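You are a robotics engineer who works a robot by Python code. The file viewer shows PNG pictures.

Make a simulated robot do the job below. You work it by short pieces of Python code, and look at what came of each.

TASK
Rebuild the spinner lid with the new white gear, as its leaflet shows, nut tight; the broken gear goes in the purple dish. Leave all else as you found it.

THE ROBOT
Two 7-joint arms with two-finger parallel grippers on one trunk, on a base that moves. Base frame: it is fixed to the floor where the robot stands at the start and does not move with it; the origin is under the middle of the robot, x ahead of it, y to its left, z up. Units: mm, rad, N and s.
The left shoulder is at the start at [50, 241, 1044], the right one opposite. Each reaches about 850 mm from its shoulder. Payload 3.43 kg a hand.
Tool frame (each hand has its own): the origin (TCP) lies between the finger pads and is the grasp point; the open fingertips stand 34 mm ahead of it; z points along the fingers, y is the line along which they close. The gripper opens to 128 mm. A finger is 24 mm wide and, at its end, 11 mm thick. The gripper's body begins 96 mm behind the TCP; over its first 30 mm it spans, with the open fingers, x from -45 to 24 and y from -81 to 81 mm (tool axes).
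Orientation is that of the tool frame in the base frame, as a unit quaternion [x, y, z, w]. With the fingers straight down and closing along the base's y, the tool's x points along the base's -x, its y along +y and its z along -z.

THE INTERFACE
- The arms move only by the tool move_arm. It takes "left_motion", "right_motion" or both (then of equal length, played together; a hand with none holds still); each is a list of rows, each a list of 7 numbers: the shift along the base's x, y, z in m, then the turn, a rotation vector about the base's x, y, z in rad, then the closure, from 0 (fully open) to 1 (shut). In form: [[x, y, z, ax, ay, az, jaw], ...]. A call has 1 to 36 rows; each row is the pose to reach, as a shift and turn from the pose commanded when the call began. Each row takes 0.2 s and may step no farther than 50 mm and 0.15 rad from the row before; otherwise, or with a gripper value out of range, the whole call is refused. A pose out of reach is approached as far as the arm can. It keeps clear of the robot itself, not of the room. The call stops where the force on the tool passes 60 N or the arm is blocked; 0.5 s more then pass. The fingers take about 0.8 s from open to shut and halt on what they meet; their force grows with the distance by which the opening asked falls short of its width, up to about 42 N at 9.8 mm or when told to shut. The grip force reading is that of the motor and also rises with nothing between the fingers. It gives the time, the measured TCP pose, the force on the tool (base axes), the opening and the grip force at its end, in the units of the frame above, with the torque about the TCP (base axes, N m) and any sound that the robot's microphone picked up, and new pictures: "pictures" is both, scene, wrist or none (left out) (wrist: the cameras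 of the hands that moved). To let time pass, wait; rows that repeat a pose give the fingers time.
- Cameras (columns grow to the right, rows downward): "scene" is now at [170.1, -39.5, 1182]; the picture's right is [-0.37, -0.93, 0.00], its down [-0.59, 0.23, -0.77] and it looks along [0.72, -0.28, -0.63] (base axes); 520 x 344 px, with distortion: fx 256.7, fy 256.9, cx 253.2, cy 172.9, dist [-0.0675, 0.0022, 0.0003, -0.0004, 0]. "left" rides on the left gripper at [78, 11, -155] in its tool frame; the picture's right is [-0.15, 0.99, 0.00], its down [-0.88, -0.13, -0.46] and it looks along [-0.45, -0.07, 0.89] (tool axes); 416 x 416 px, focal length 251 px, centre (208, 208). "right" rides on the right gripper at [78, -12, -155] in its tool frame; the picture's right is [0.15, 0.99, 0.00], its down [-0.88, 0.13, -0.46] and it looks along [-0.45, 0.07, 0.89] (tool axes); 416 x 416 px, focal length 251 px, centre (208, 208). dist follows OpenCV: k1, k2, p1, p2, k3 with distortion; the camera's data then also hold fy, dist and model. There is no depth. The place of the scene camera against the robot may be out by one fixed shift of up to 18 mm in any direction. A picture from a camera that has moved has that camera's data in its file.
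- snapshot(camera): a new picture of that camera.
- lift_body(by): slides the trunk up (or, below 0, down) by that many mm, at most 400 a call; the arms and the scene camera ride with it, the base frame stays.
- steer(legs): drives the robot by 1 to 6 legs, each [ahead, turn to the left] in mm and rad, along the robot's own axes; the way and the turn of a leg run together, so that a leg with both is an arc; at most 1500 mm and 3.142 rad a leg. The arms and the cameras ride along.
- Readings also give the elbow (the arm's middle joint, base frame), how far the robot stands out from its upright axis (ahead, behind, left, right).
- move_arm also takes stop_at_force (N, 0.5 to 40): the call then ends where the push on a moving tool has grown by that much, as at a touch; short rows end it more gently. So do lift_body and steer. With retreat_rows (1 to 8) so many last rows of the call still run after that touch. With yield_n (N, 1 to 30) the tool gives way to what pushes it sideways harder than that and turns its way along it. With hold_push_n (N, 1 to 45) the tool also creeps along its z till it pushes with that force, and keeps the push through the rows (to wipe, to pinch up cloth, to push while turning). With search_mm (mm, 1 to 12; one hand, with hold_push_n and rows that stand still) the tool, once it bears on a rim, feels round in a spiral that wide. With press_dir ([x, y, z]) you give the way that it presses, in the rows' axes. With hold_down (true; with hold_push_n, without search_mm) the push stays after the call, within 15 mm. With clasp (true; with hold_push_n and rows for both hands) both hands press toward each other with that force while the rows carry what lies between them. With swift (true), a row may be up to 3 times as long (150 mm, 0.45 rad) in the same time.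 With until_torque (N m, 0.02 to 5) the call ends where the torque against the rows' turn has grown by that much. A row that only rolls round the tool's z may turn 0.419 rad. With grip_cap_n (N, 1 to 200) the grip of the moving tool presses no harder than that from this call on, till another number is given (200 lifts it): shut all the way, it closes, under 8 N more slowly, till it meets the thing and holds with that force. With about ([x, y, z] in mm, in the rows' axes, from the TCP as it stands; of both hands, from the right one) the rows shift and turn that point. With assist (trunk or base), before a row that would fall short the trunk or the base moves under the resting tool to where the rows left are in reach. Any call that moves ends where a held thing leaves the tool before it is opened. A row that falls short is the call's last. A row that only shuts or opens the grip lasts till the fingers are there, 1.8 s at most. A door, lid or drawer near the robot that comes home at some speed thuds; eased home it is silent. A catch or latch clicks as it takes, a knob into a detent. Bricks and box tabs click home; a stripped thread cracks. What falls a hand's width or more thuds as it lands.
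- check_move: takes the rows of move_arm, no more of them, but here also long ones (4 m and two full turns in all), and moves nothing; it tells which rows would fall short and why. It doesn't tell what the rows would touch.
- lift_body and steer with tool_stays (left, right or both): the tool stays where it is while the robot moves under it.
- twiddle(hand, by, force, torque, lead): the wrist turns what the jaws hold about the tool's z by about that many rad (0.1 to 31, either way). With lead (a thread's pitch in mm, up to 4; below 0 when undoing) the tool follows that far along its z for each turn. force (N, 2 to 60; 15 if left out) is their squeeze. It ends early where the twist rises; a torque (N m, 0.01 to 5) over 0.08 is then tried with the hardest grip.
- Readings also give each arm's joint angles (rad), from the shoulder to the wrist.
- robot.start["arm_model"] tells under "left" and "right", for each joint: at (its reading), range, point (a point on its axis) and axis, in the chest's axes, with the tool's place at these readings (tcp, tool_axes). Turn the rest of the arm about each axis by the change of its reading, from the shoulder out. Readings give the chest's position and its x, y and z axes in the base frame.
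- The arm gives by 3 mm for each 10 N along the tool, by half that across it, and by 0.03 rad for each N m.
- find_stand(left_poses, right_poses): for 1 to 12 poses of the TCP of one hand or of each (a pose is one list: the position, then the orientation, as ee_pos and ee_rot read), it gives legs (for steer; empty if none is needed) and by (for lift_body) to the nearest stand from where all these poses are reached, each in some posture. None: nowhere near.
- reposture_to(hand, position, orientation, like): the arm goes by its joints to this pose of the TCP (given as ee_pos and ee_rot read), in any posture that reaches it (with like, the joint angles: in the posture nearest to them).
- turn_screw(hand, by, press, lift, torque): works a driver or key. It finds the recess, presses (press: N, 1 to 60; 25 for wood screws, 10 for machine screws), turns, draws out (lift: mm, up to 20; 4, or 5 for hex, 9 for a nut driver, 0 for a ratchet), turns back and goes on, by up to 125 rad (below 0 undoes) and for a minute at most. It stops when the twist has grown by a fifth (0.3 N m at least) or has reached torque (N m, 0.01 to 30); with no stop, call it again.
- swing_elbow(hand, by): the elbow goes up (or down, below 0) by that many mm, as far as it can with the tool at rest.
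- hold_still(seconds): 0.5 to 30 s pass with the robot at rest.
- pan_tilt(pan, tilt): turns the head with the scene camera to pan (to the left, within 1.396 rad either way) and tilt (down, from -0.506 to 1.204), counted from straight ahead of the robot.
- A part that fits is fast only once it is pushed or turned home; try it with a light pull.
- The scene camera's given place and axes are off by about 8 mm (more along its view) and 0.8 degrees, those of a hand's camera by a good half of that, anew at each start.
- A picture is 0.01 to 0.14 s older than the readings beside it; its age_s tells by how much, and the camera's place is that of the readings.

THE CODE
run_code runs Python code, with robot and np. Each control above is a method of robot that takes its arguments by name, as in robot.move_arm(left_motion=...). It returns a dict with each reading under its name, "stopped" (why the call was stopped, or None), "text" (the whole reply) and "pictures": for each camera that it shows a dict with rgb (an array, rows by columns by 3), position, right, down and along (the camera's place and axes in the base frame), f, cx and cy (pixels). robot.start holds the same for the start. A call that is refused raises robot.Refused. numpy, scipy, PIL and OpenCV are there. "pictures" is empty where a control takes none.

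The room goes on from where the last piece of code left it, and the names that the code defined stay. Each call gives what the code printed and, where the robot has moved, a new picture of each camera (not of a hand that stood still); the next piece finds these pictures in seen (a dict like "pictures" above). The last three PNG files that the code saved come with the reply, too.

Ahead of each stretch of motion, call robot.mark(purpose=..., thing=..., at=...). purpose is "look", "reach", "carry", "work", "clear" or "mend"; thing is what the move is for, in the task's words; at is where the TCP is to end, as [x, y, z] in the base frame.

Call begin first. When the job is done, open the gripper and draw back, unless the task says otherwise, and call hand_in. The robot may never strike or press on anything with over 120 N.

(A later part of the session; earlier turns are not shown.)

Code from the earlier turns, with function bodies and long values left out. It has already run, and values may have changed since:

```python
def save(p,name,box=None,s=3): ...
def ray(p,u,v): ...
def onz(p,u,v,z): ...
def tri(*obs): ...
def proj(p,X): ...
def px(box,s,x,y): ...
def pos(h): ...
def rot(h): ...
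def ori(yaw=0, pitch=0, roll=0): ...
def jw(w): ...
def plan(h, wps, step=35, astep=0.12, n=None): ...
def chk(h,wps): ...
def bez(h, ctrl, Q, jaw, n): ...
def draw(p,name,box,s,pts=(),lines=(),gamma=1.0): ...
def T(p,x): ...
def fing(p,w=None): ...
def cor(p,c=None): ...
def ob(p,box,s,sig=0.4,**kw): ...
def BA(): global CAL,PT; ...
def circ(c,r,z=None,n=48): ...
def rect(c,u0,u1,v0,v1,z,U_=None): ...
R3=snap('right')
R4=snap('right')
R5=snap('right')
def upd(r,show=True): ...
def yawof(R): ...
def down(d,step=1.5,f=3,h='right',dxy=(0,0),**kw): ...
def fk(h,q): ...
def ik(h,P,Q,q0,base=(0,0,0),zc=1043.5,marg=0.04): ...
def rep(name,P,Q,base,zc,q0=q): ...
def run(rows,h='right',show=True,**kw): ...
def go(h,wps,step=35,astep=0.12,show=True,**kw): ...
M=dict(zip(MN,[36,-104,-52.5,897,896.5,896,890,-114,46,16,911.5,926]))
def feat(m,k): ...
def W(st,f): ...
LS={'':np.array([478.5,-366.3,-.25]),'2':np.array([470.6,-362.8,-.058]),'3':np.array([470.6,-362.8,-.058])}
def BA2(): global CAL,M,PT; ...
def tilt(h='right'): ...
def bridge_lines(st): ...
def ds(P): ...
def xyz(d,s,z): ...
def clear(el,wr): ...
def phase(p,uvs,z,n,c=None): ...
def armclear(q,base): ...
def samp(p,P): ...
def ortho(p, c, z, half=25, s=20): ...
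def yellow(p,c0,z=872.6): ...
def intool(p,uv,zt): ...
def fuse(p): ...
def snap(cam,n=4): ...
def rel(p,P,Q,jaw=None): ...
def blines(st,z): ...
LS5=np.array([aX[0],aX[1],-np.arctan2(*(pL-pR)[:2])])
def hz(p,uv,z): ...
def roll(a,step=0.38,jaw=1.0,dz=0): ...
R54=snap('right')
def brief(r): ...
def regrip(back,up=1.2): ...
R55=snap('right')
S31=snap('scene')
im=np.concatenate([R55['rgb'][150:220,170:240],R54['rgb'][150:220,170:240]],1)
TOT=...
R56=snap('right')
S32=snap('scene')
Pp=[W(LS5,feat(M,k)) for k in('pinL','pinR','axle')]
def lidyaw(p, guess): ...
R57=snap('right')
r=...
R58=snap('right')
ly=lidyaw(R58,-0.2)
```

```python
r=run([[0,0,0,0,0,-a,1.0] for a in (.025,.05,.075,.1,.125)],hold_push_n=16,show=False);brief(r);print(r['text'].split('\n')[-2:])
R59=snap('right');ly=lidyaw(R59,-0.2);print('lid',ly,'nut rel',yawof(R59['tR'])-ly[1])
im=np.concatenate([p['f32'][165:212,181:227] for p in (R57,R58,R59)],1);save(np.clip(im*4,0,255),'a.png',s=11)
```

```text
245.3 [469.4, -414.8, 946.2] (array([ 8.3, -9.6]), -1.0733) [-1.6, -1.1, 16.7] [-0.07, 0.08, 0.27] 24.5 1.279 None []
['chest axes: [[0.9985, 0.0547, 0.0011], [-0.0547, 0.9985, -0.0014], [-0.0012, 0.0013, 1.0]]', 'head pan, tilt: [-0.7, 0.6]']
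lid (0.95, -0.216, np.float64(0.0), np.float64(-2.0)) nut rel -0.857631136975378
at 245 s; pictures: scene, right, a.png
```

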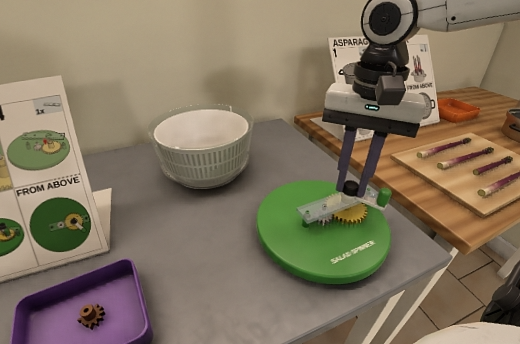

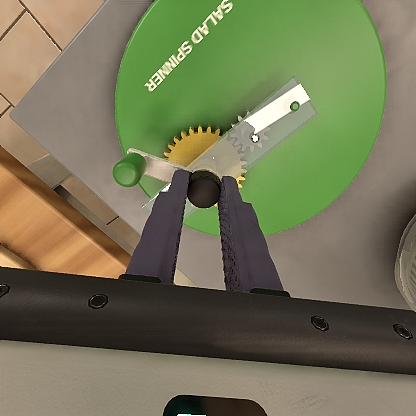

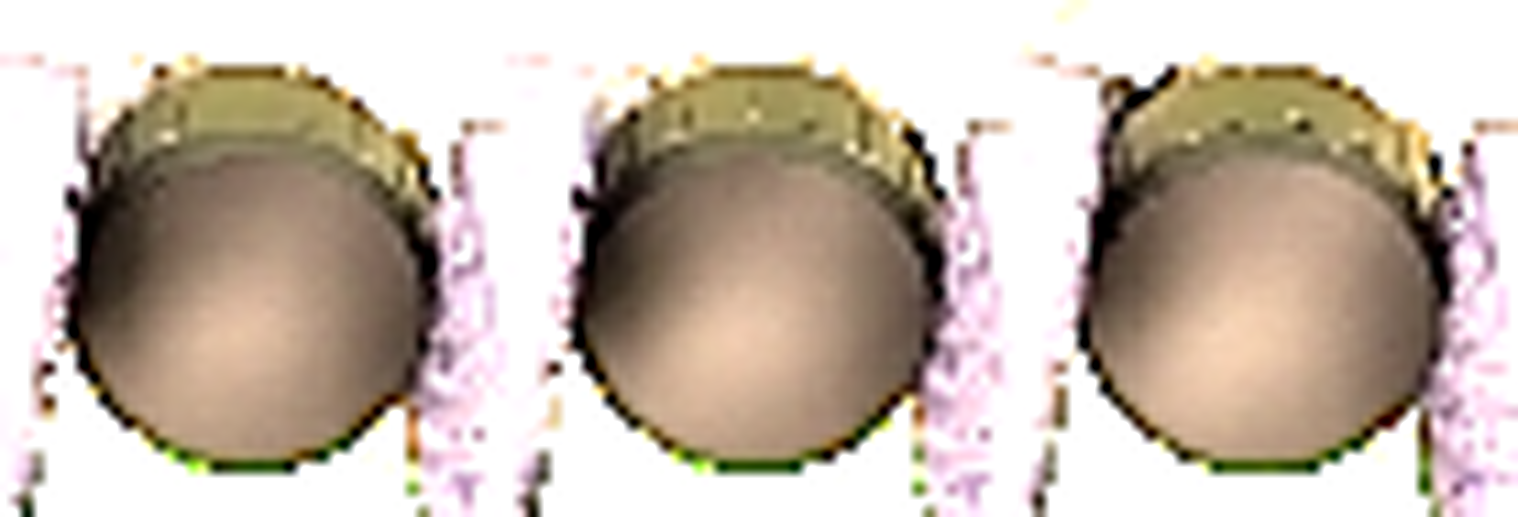

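```python
R59b=snap('right',12)
def unwrap(p):
    a=np.linspace(-1.2,1.2,480);z=np.linspace(37,21,40)
    P=np.stack([np.outer(np.ones(40),13*np.cos(a))-0.2,np.outer(np.ones(40),13*np.sin(a)),np.outer(z,np.ones(480))],-1)
    return samp(cor(p),T(p,P.reshape(-1,3)).reshape(40,480,3))
ims=[np.pad(unwrap(p),((0,4),(0,0),(0,0))) for p in (R56,R57,R58,R59,R59b,R3,R4,R5)]
save(np.clip((np.concatenate(ims,0)-12)*5,0,255),'a.png',s=3)
im=np.concatenate([np.concatenate([p['f32'][162:212,175:235] for p in ps],1) for ps in ((R56,R57),(R58,R59b))],0);save(np.clip(im*3,0,255),'b.png',s=11)
```

```text
at 245 s; pictures: a.png, b.png
```

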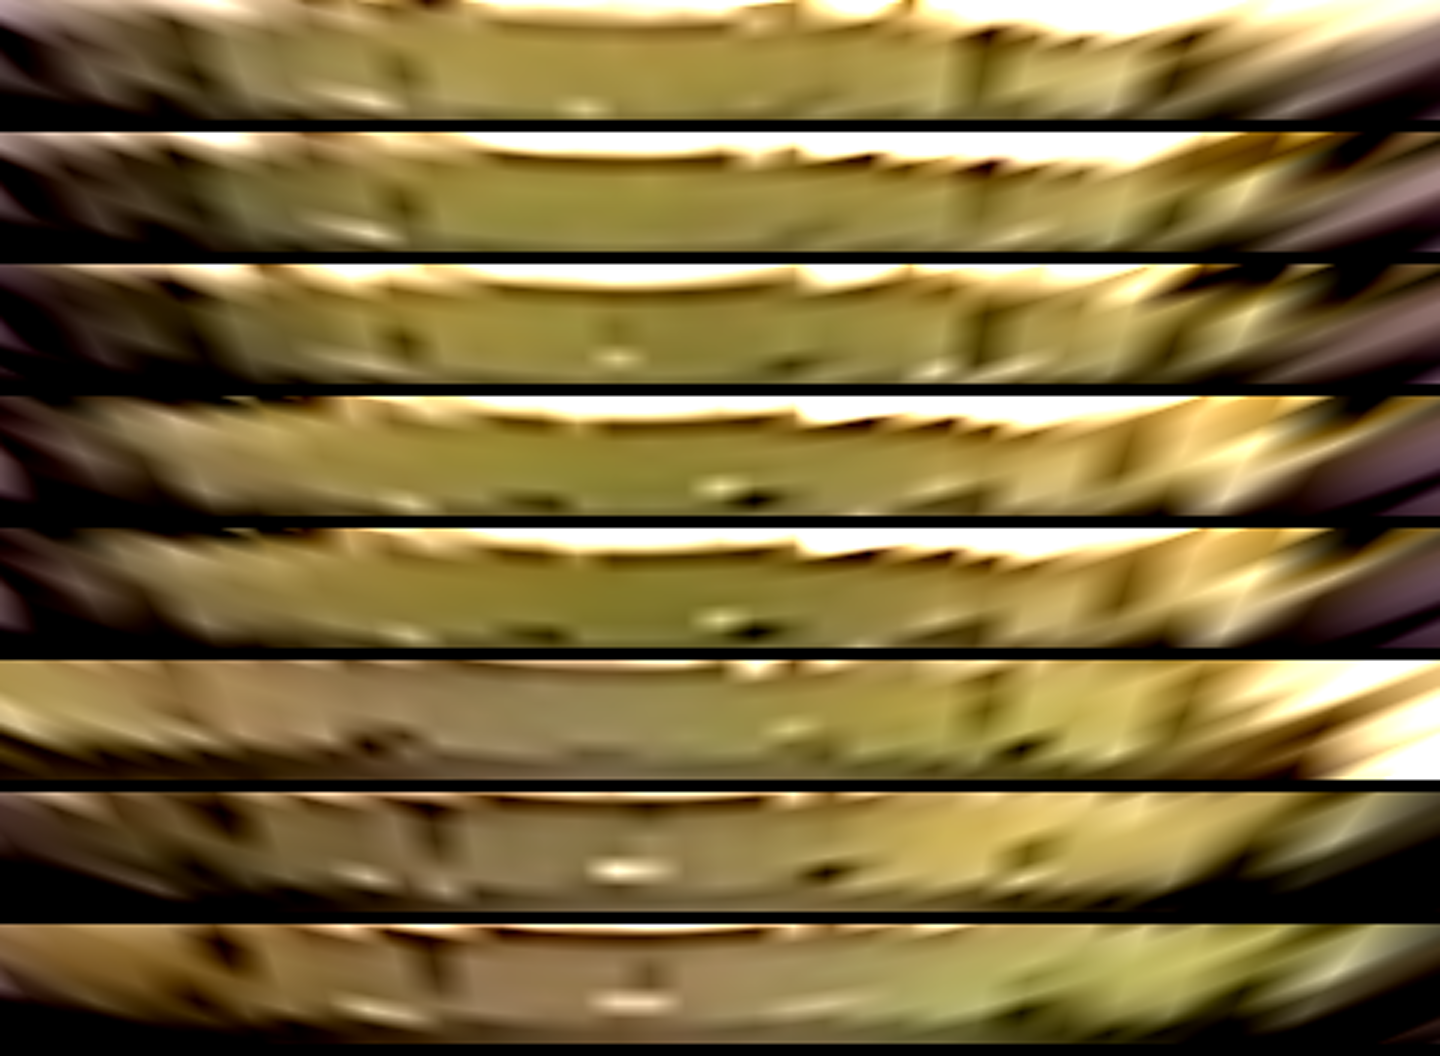

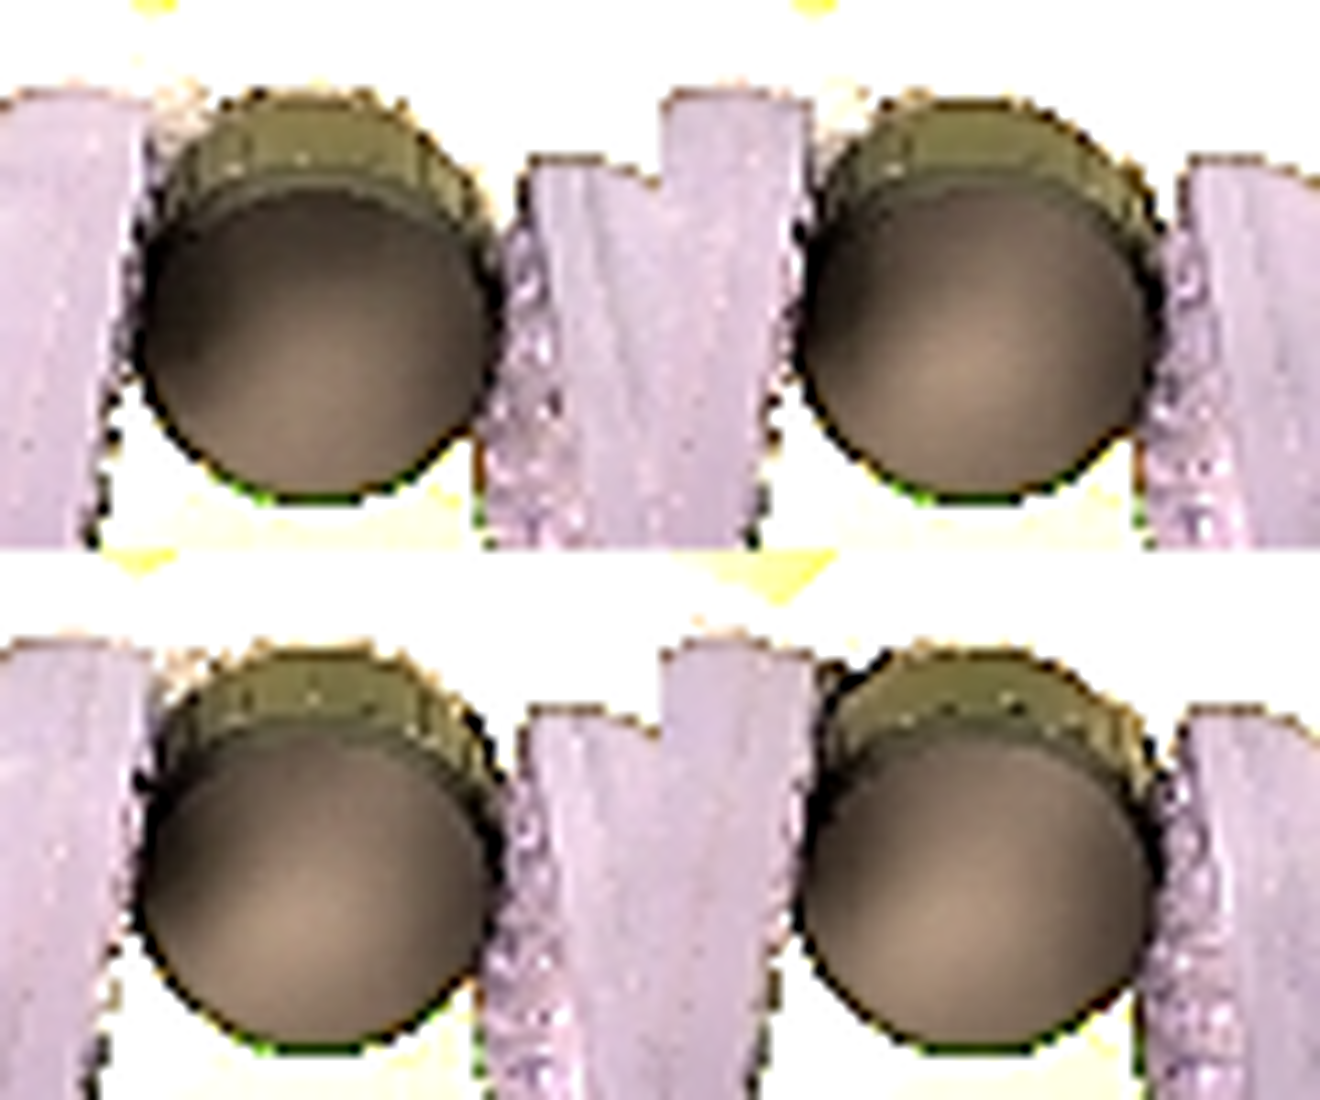

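```python
r=run([[0,0,0,0,0,-a,1.0] for a in (.03,.06,.09,.12,.15,.18)],hold_push_n=14,until_torque=0.3,show=False);brief(r)
R60=snap('right',8);ly=lidyaw(R60,-0.2);print('lid',ly,'nut rel',yawof(R60['tR'])-ly[1])
for p in (R4,R5): l=lidyaw(p,-0.15);print(l,yawof(p['tR'])-l[1])
ims=[np.pad(unwrap(p),((0,4),(0,0),(0,0))) for p in (R58,R59b,R60)]
save(np.clip((np.concatenate(ims,0)-12)*5,0,255),'a.png',s=3)
```

```text
247.2 [470.4, -415.4, 946.4] (array([ 6.5, -4.7]), -1.2426) [-0.1, -0.4, 13.9] [-0.03, 0.02, 0.54] 24.0 1.422 None []
lid (0.92, -0.24, np.float64(0.0), np.float64(-2.0)) nut rel -1.0024080140216696
(0.97, -0.158, np.float64(0.0), np.float64(-1.0)) 0.10750886661750685
(0.93, -0.158, np.float64(0.0), np.float64(-1.0)) 0.41031587664867275
at 247 s; pictures: scene, right, a.png
```

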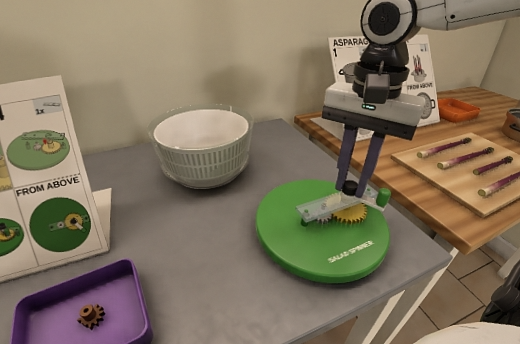

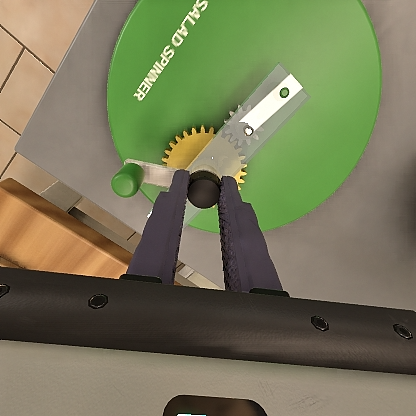

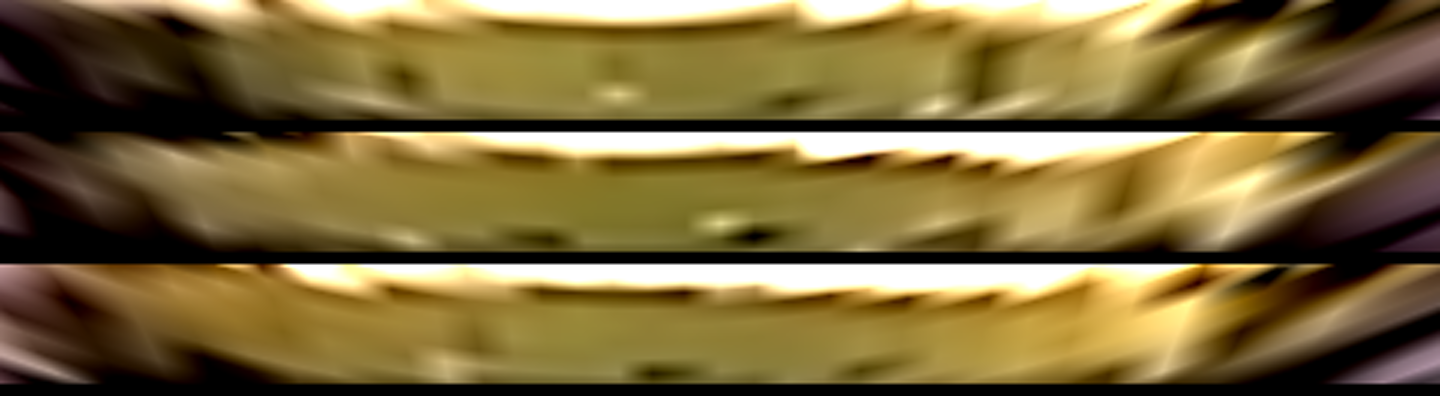

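```python
robot.mark(purpose='clear',thing='nut',at=[440,-440,1030])
r=run([[0,0,0.001,0,0,0.02,1.0],[0,0,0.004,0,0,0.025,1.0],[0,0,0.004,0,0,0.025,jw(42)]],show=False);brief(r)
R61=snap('right');p=pos('right')
r=go('right',[(p+[0,0,18],None,None),(p+[0,0,45],ori(-1.1),None),([455,-425,1020],ori(-0.7),0.3),([440,-435,1030],ori(-0.45),0.0)],astep=0.14)
R62=snap('right');S33=snap('scene',6)
st=np.array([*(R60['tp'][:2]+53.3*np.array([np.sin(.24),np.cos(.24)])),-0.24]);Nn=W(st,(-53.3,0,925.3))
draw(cor(R62),'a.png',(140,70,340,250),6,lines=[circ(Nn,13)]);draw(cor(S33),'b.png',(280,160,410,250),10,lines=[circ(Nn,13),circ(Nn,13,909.5)]);save(S33,'c.png',s=3)
```

```text
248.1 [469.2, -414.6, 942.8] (array([ 2.1, -4. ]), -1.2398) [0.5, -0.2, 1.3] [0.03, 0.01, 0.01] 41.9 1.457 None []
time_s: 250.0
right_ee_pos: [440.3, -433.9, 1031.1]
right_ee_rot: [0.222, 0.975, -0.003, 0.0]
right_wrist_force: [0.3, 0.3, 1.3]
right_moment: [0.0, -0.01, 0.0]
right_gripper_width: 127.7
right_grip_force: 0.0
right_joint angles: [0.503, 2.176, -0.162, 1.929, 2.211, -1.735, 0.709]
right_elbow: [152.5, -494.4, 1207.9]
right joints allow a turn about the tool's z of: [2.443, -3.84]
robot x, y, heading: [141.1, 2.4, 0.056]
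chest position: [141.1, 3.5, 1043.8] 
--
at 250 s; pictures: scene, right, a.png, b.png, c.png
```

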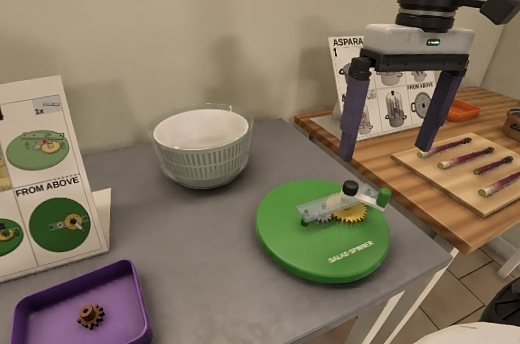

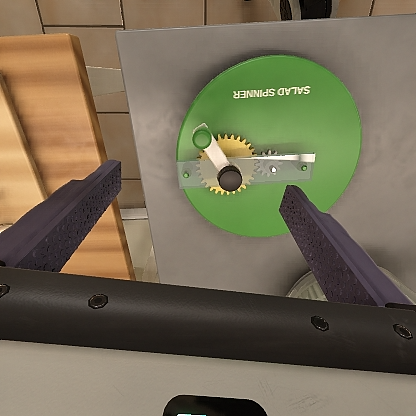

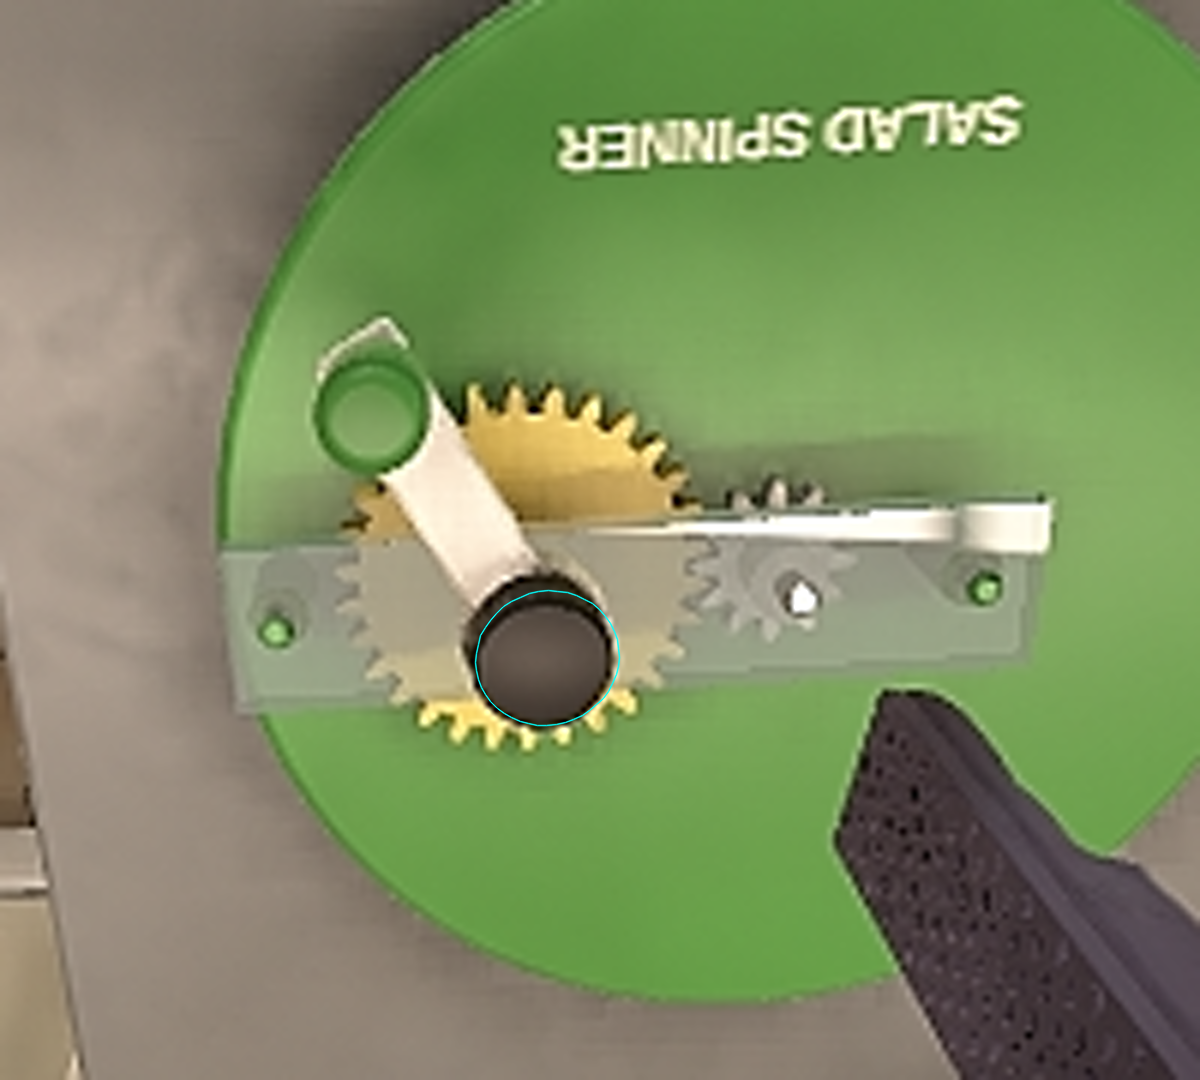

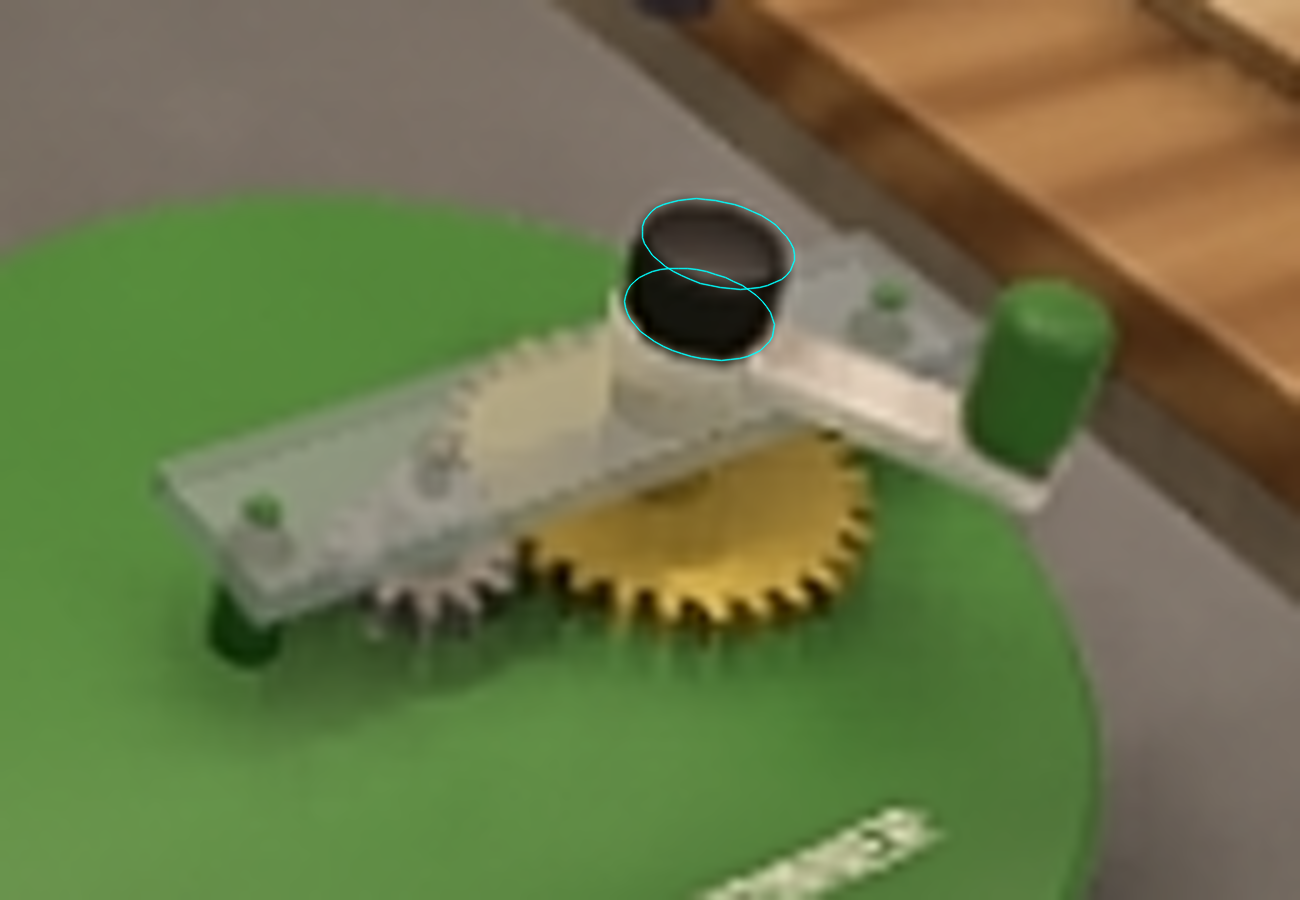

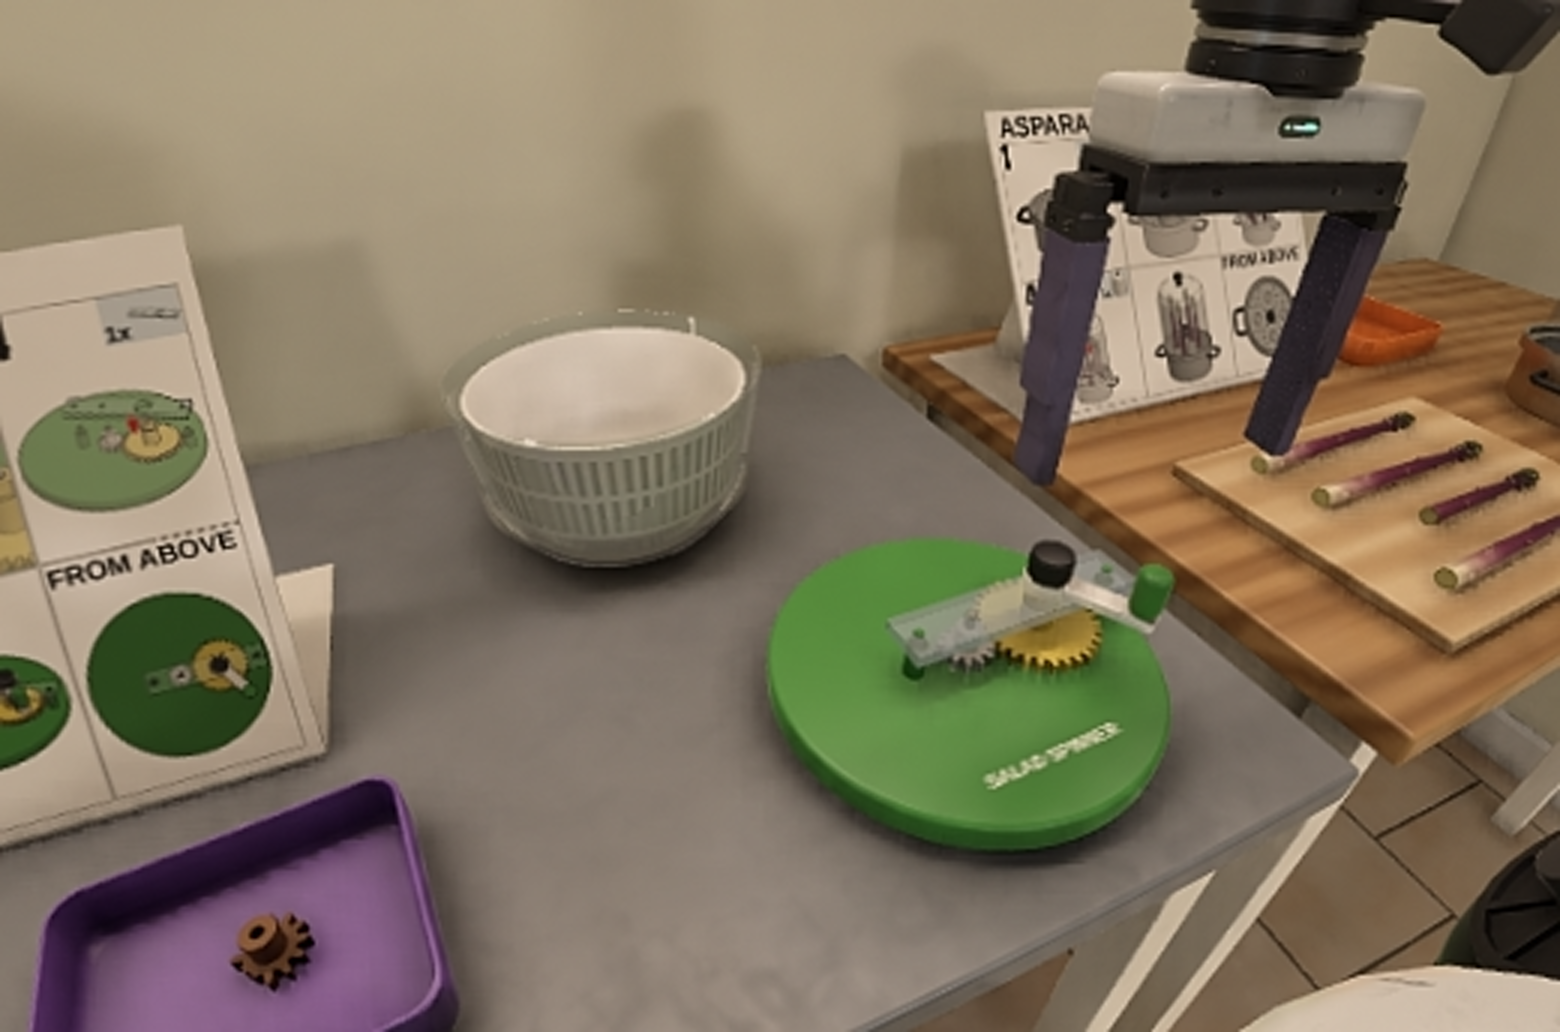

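Request:
hand_in()

```text
Handed in.
```

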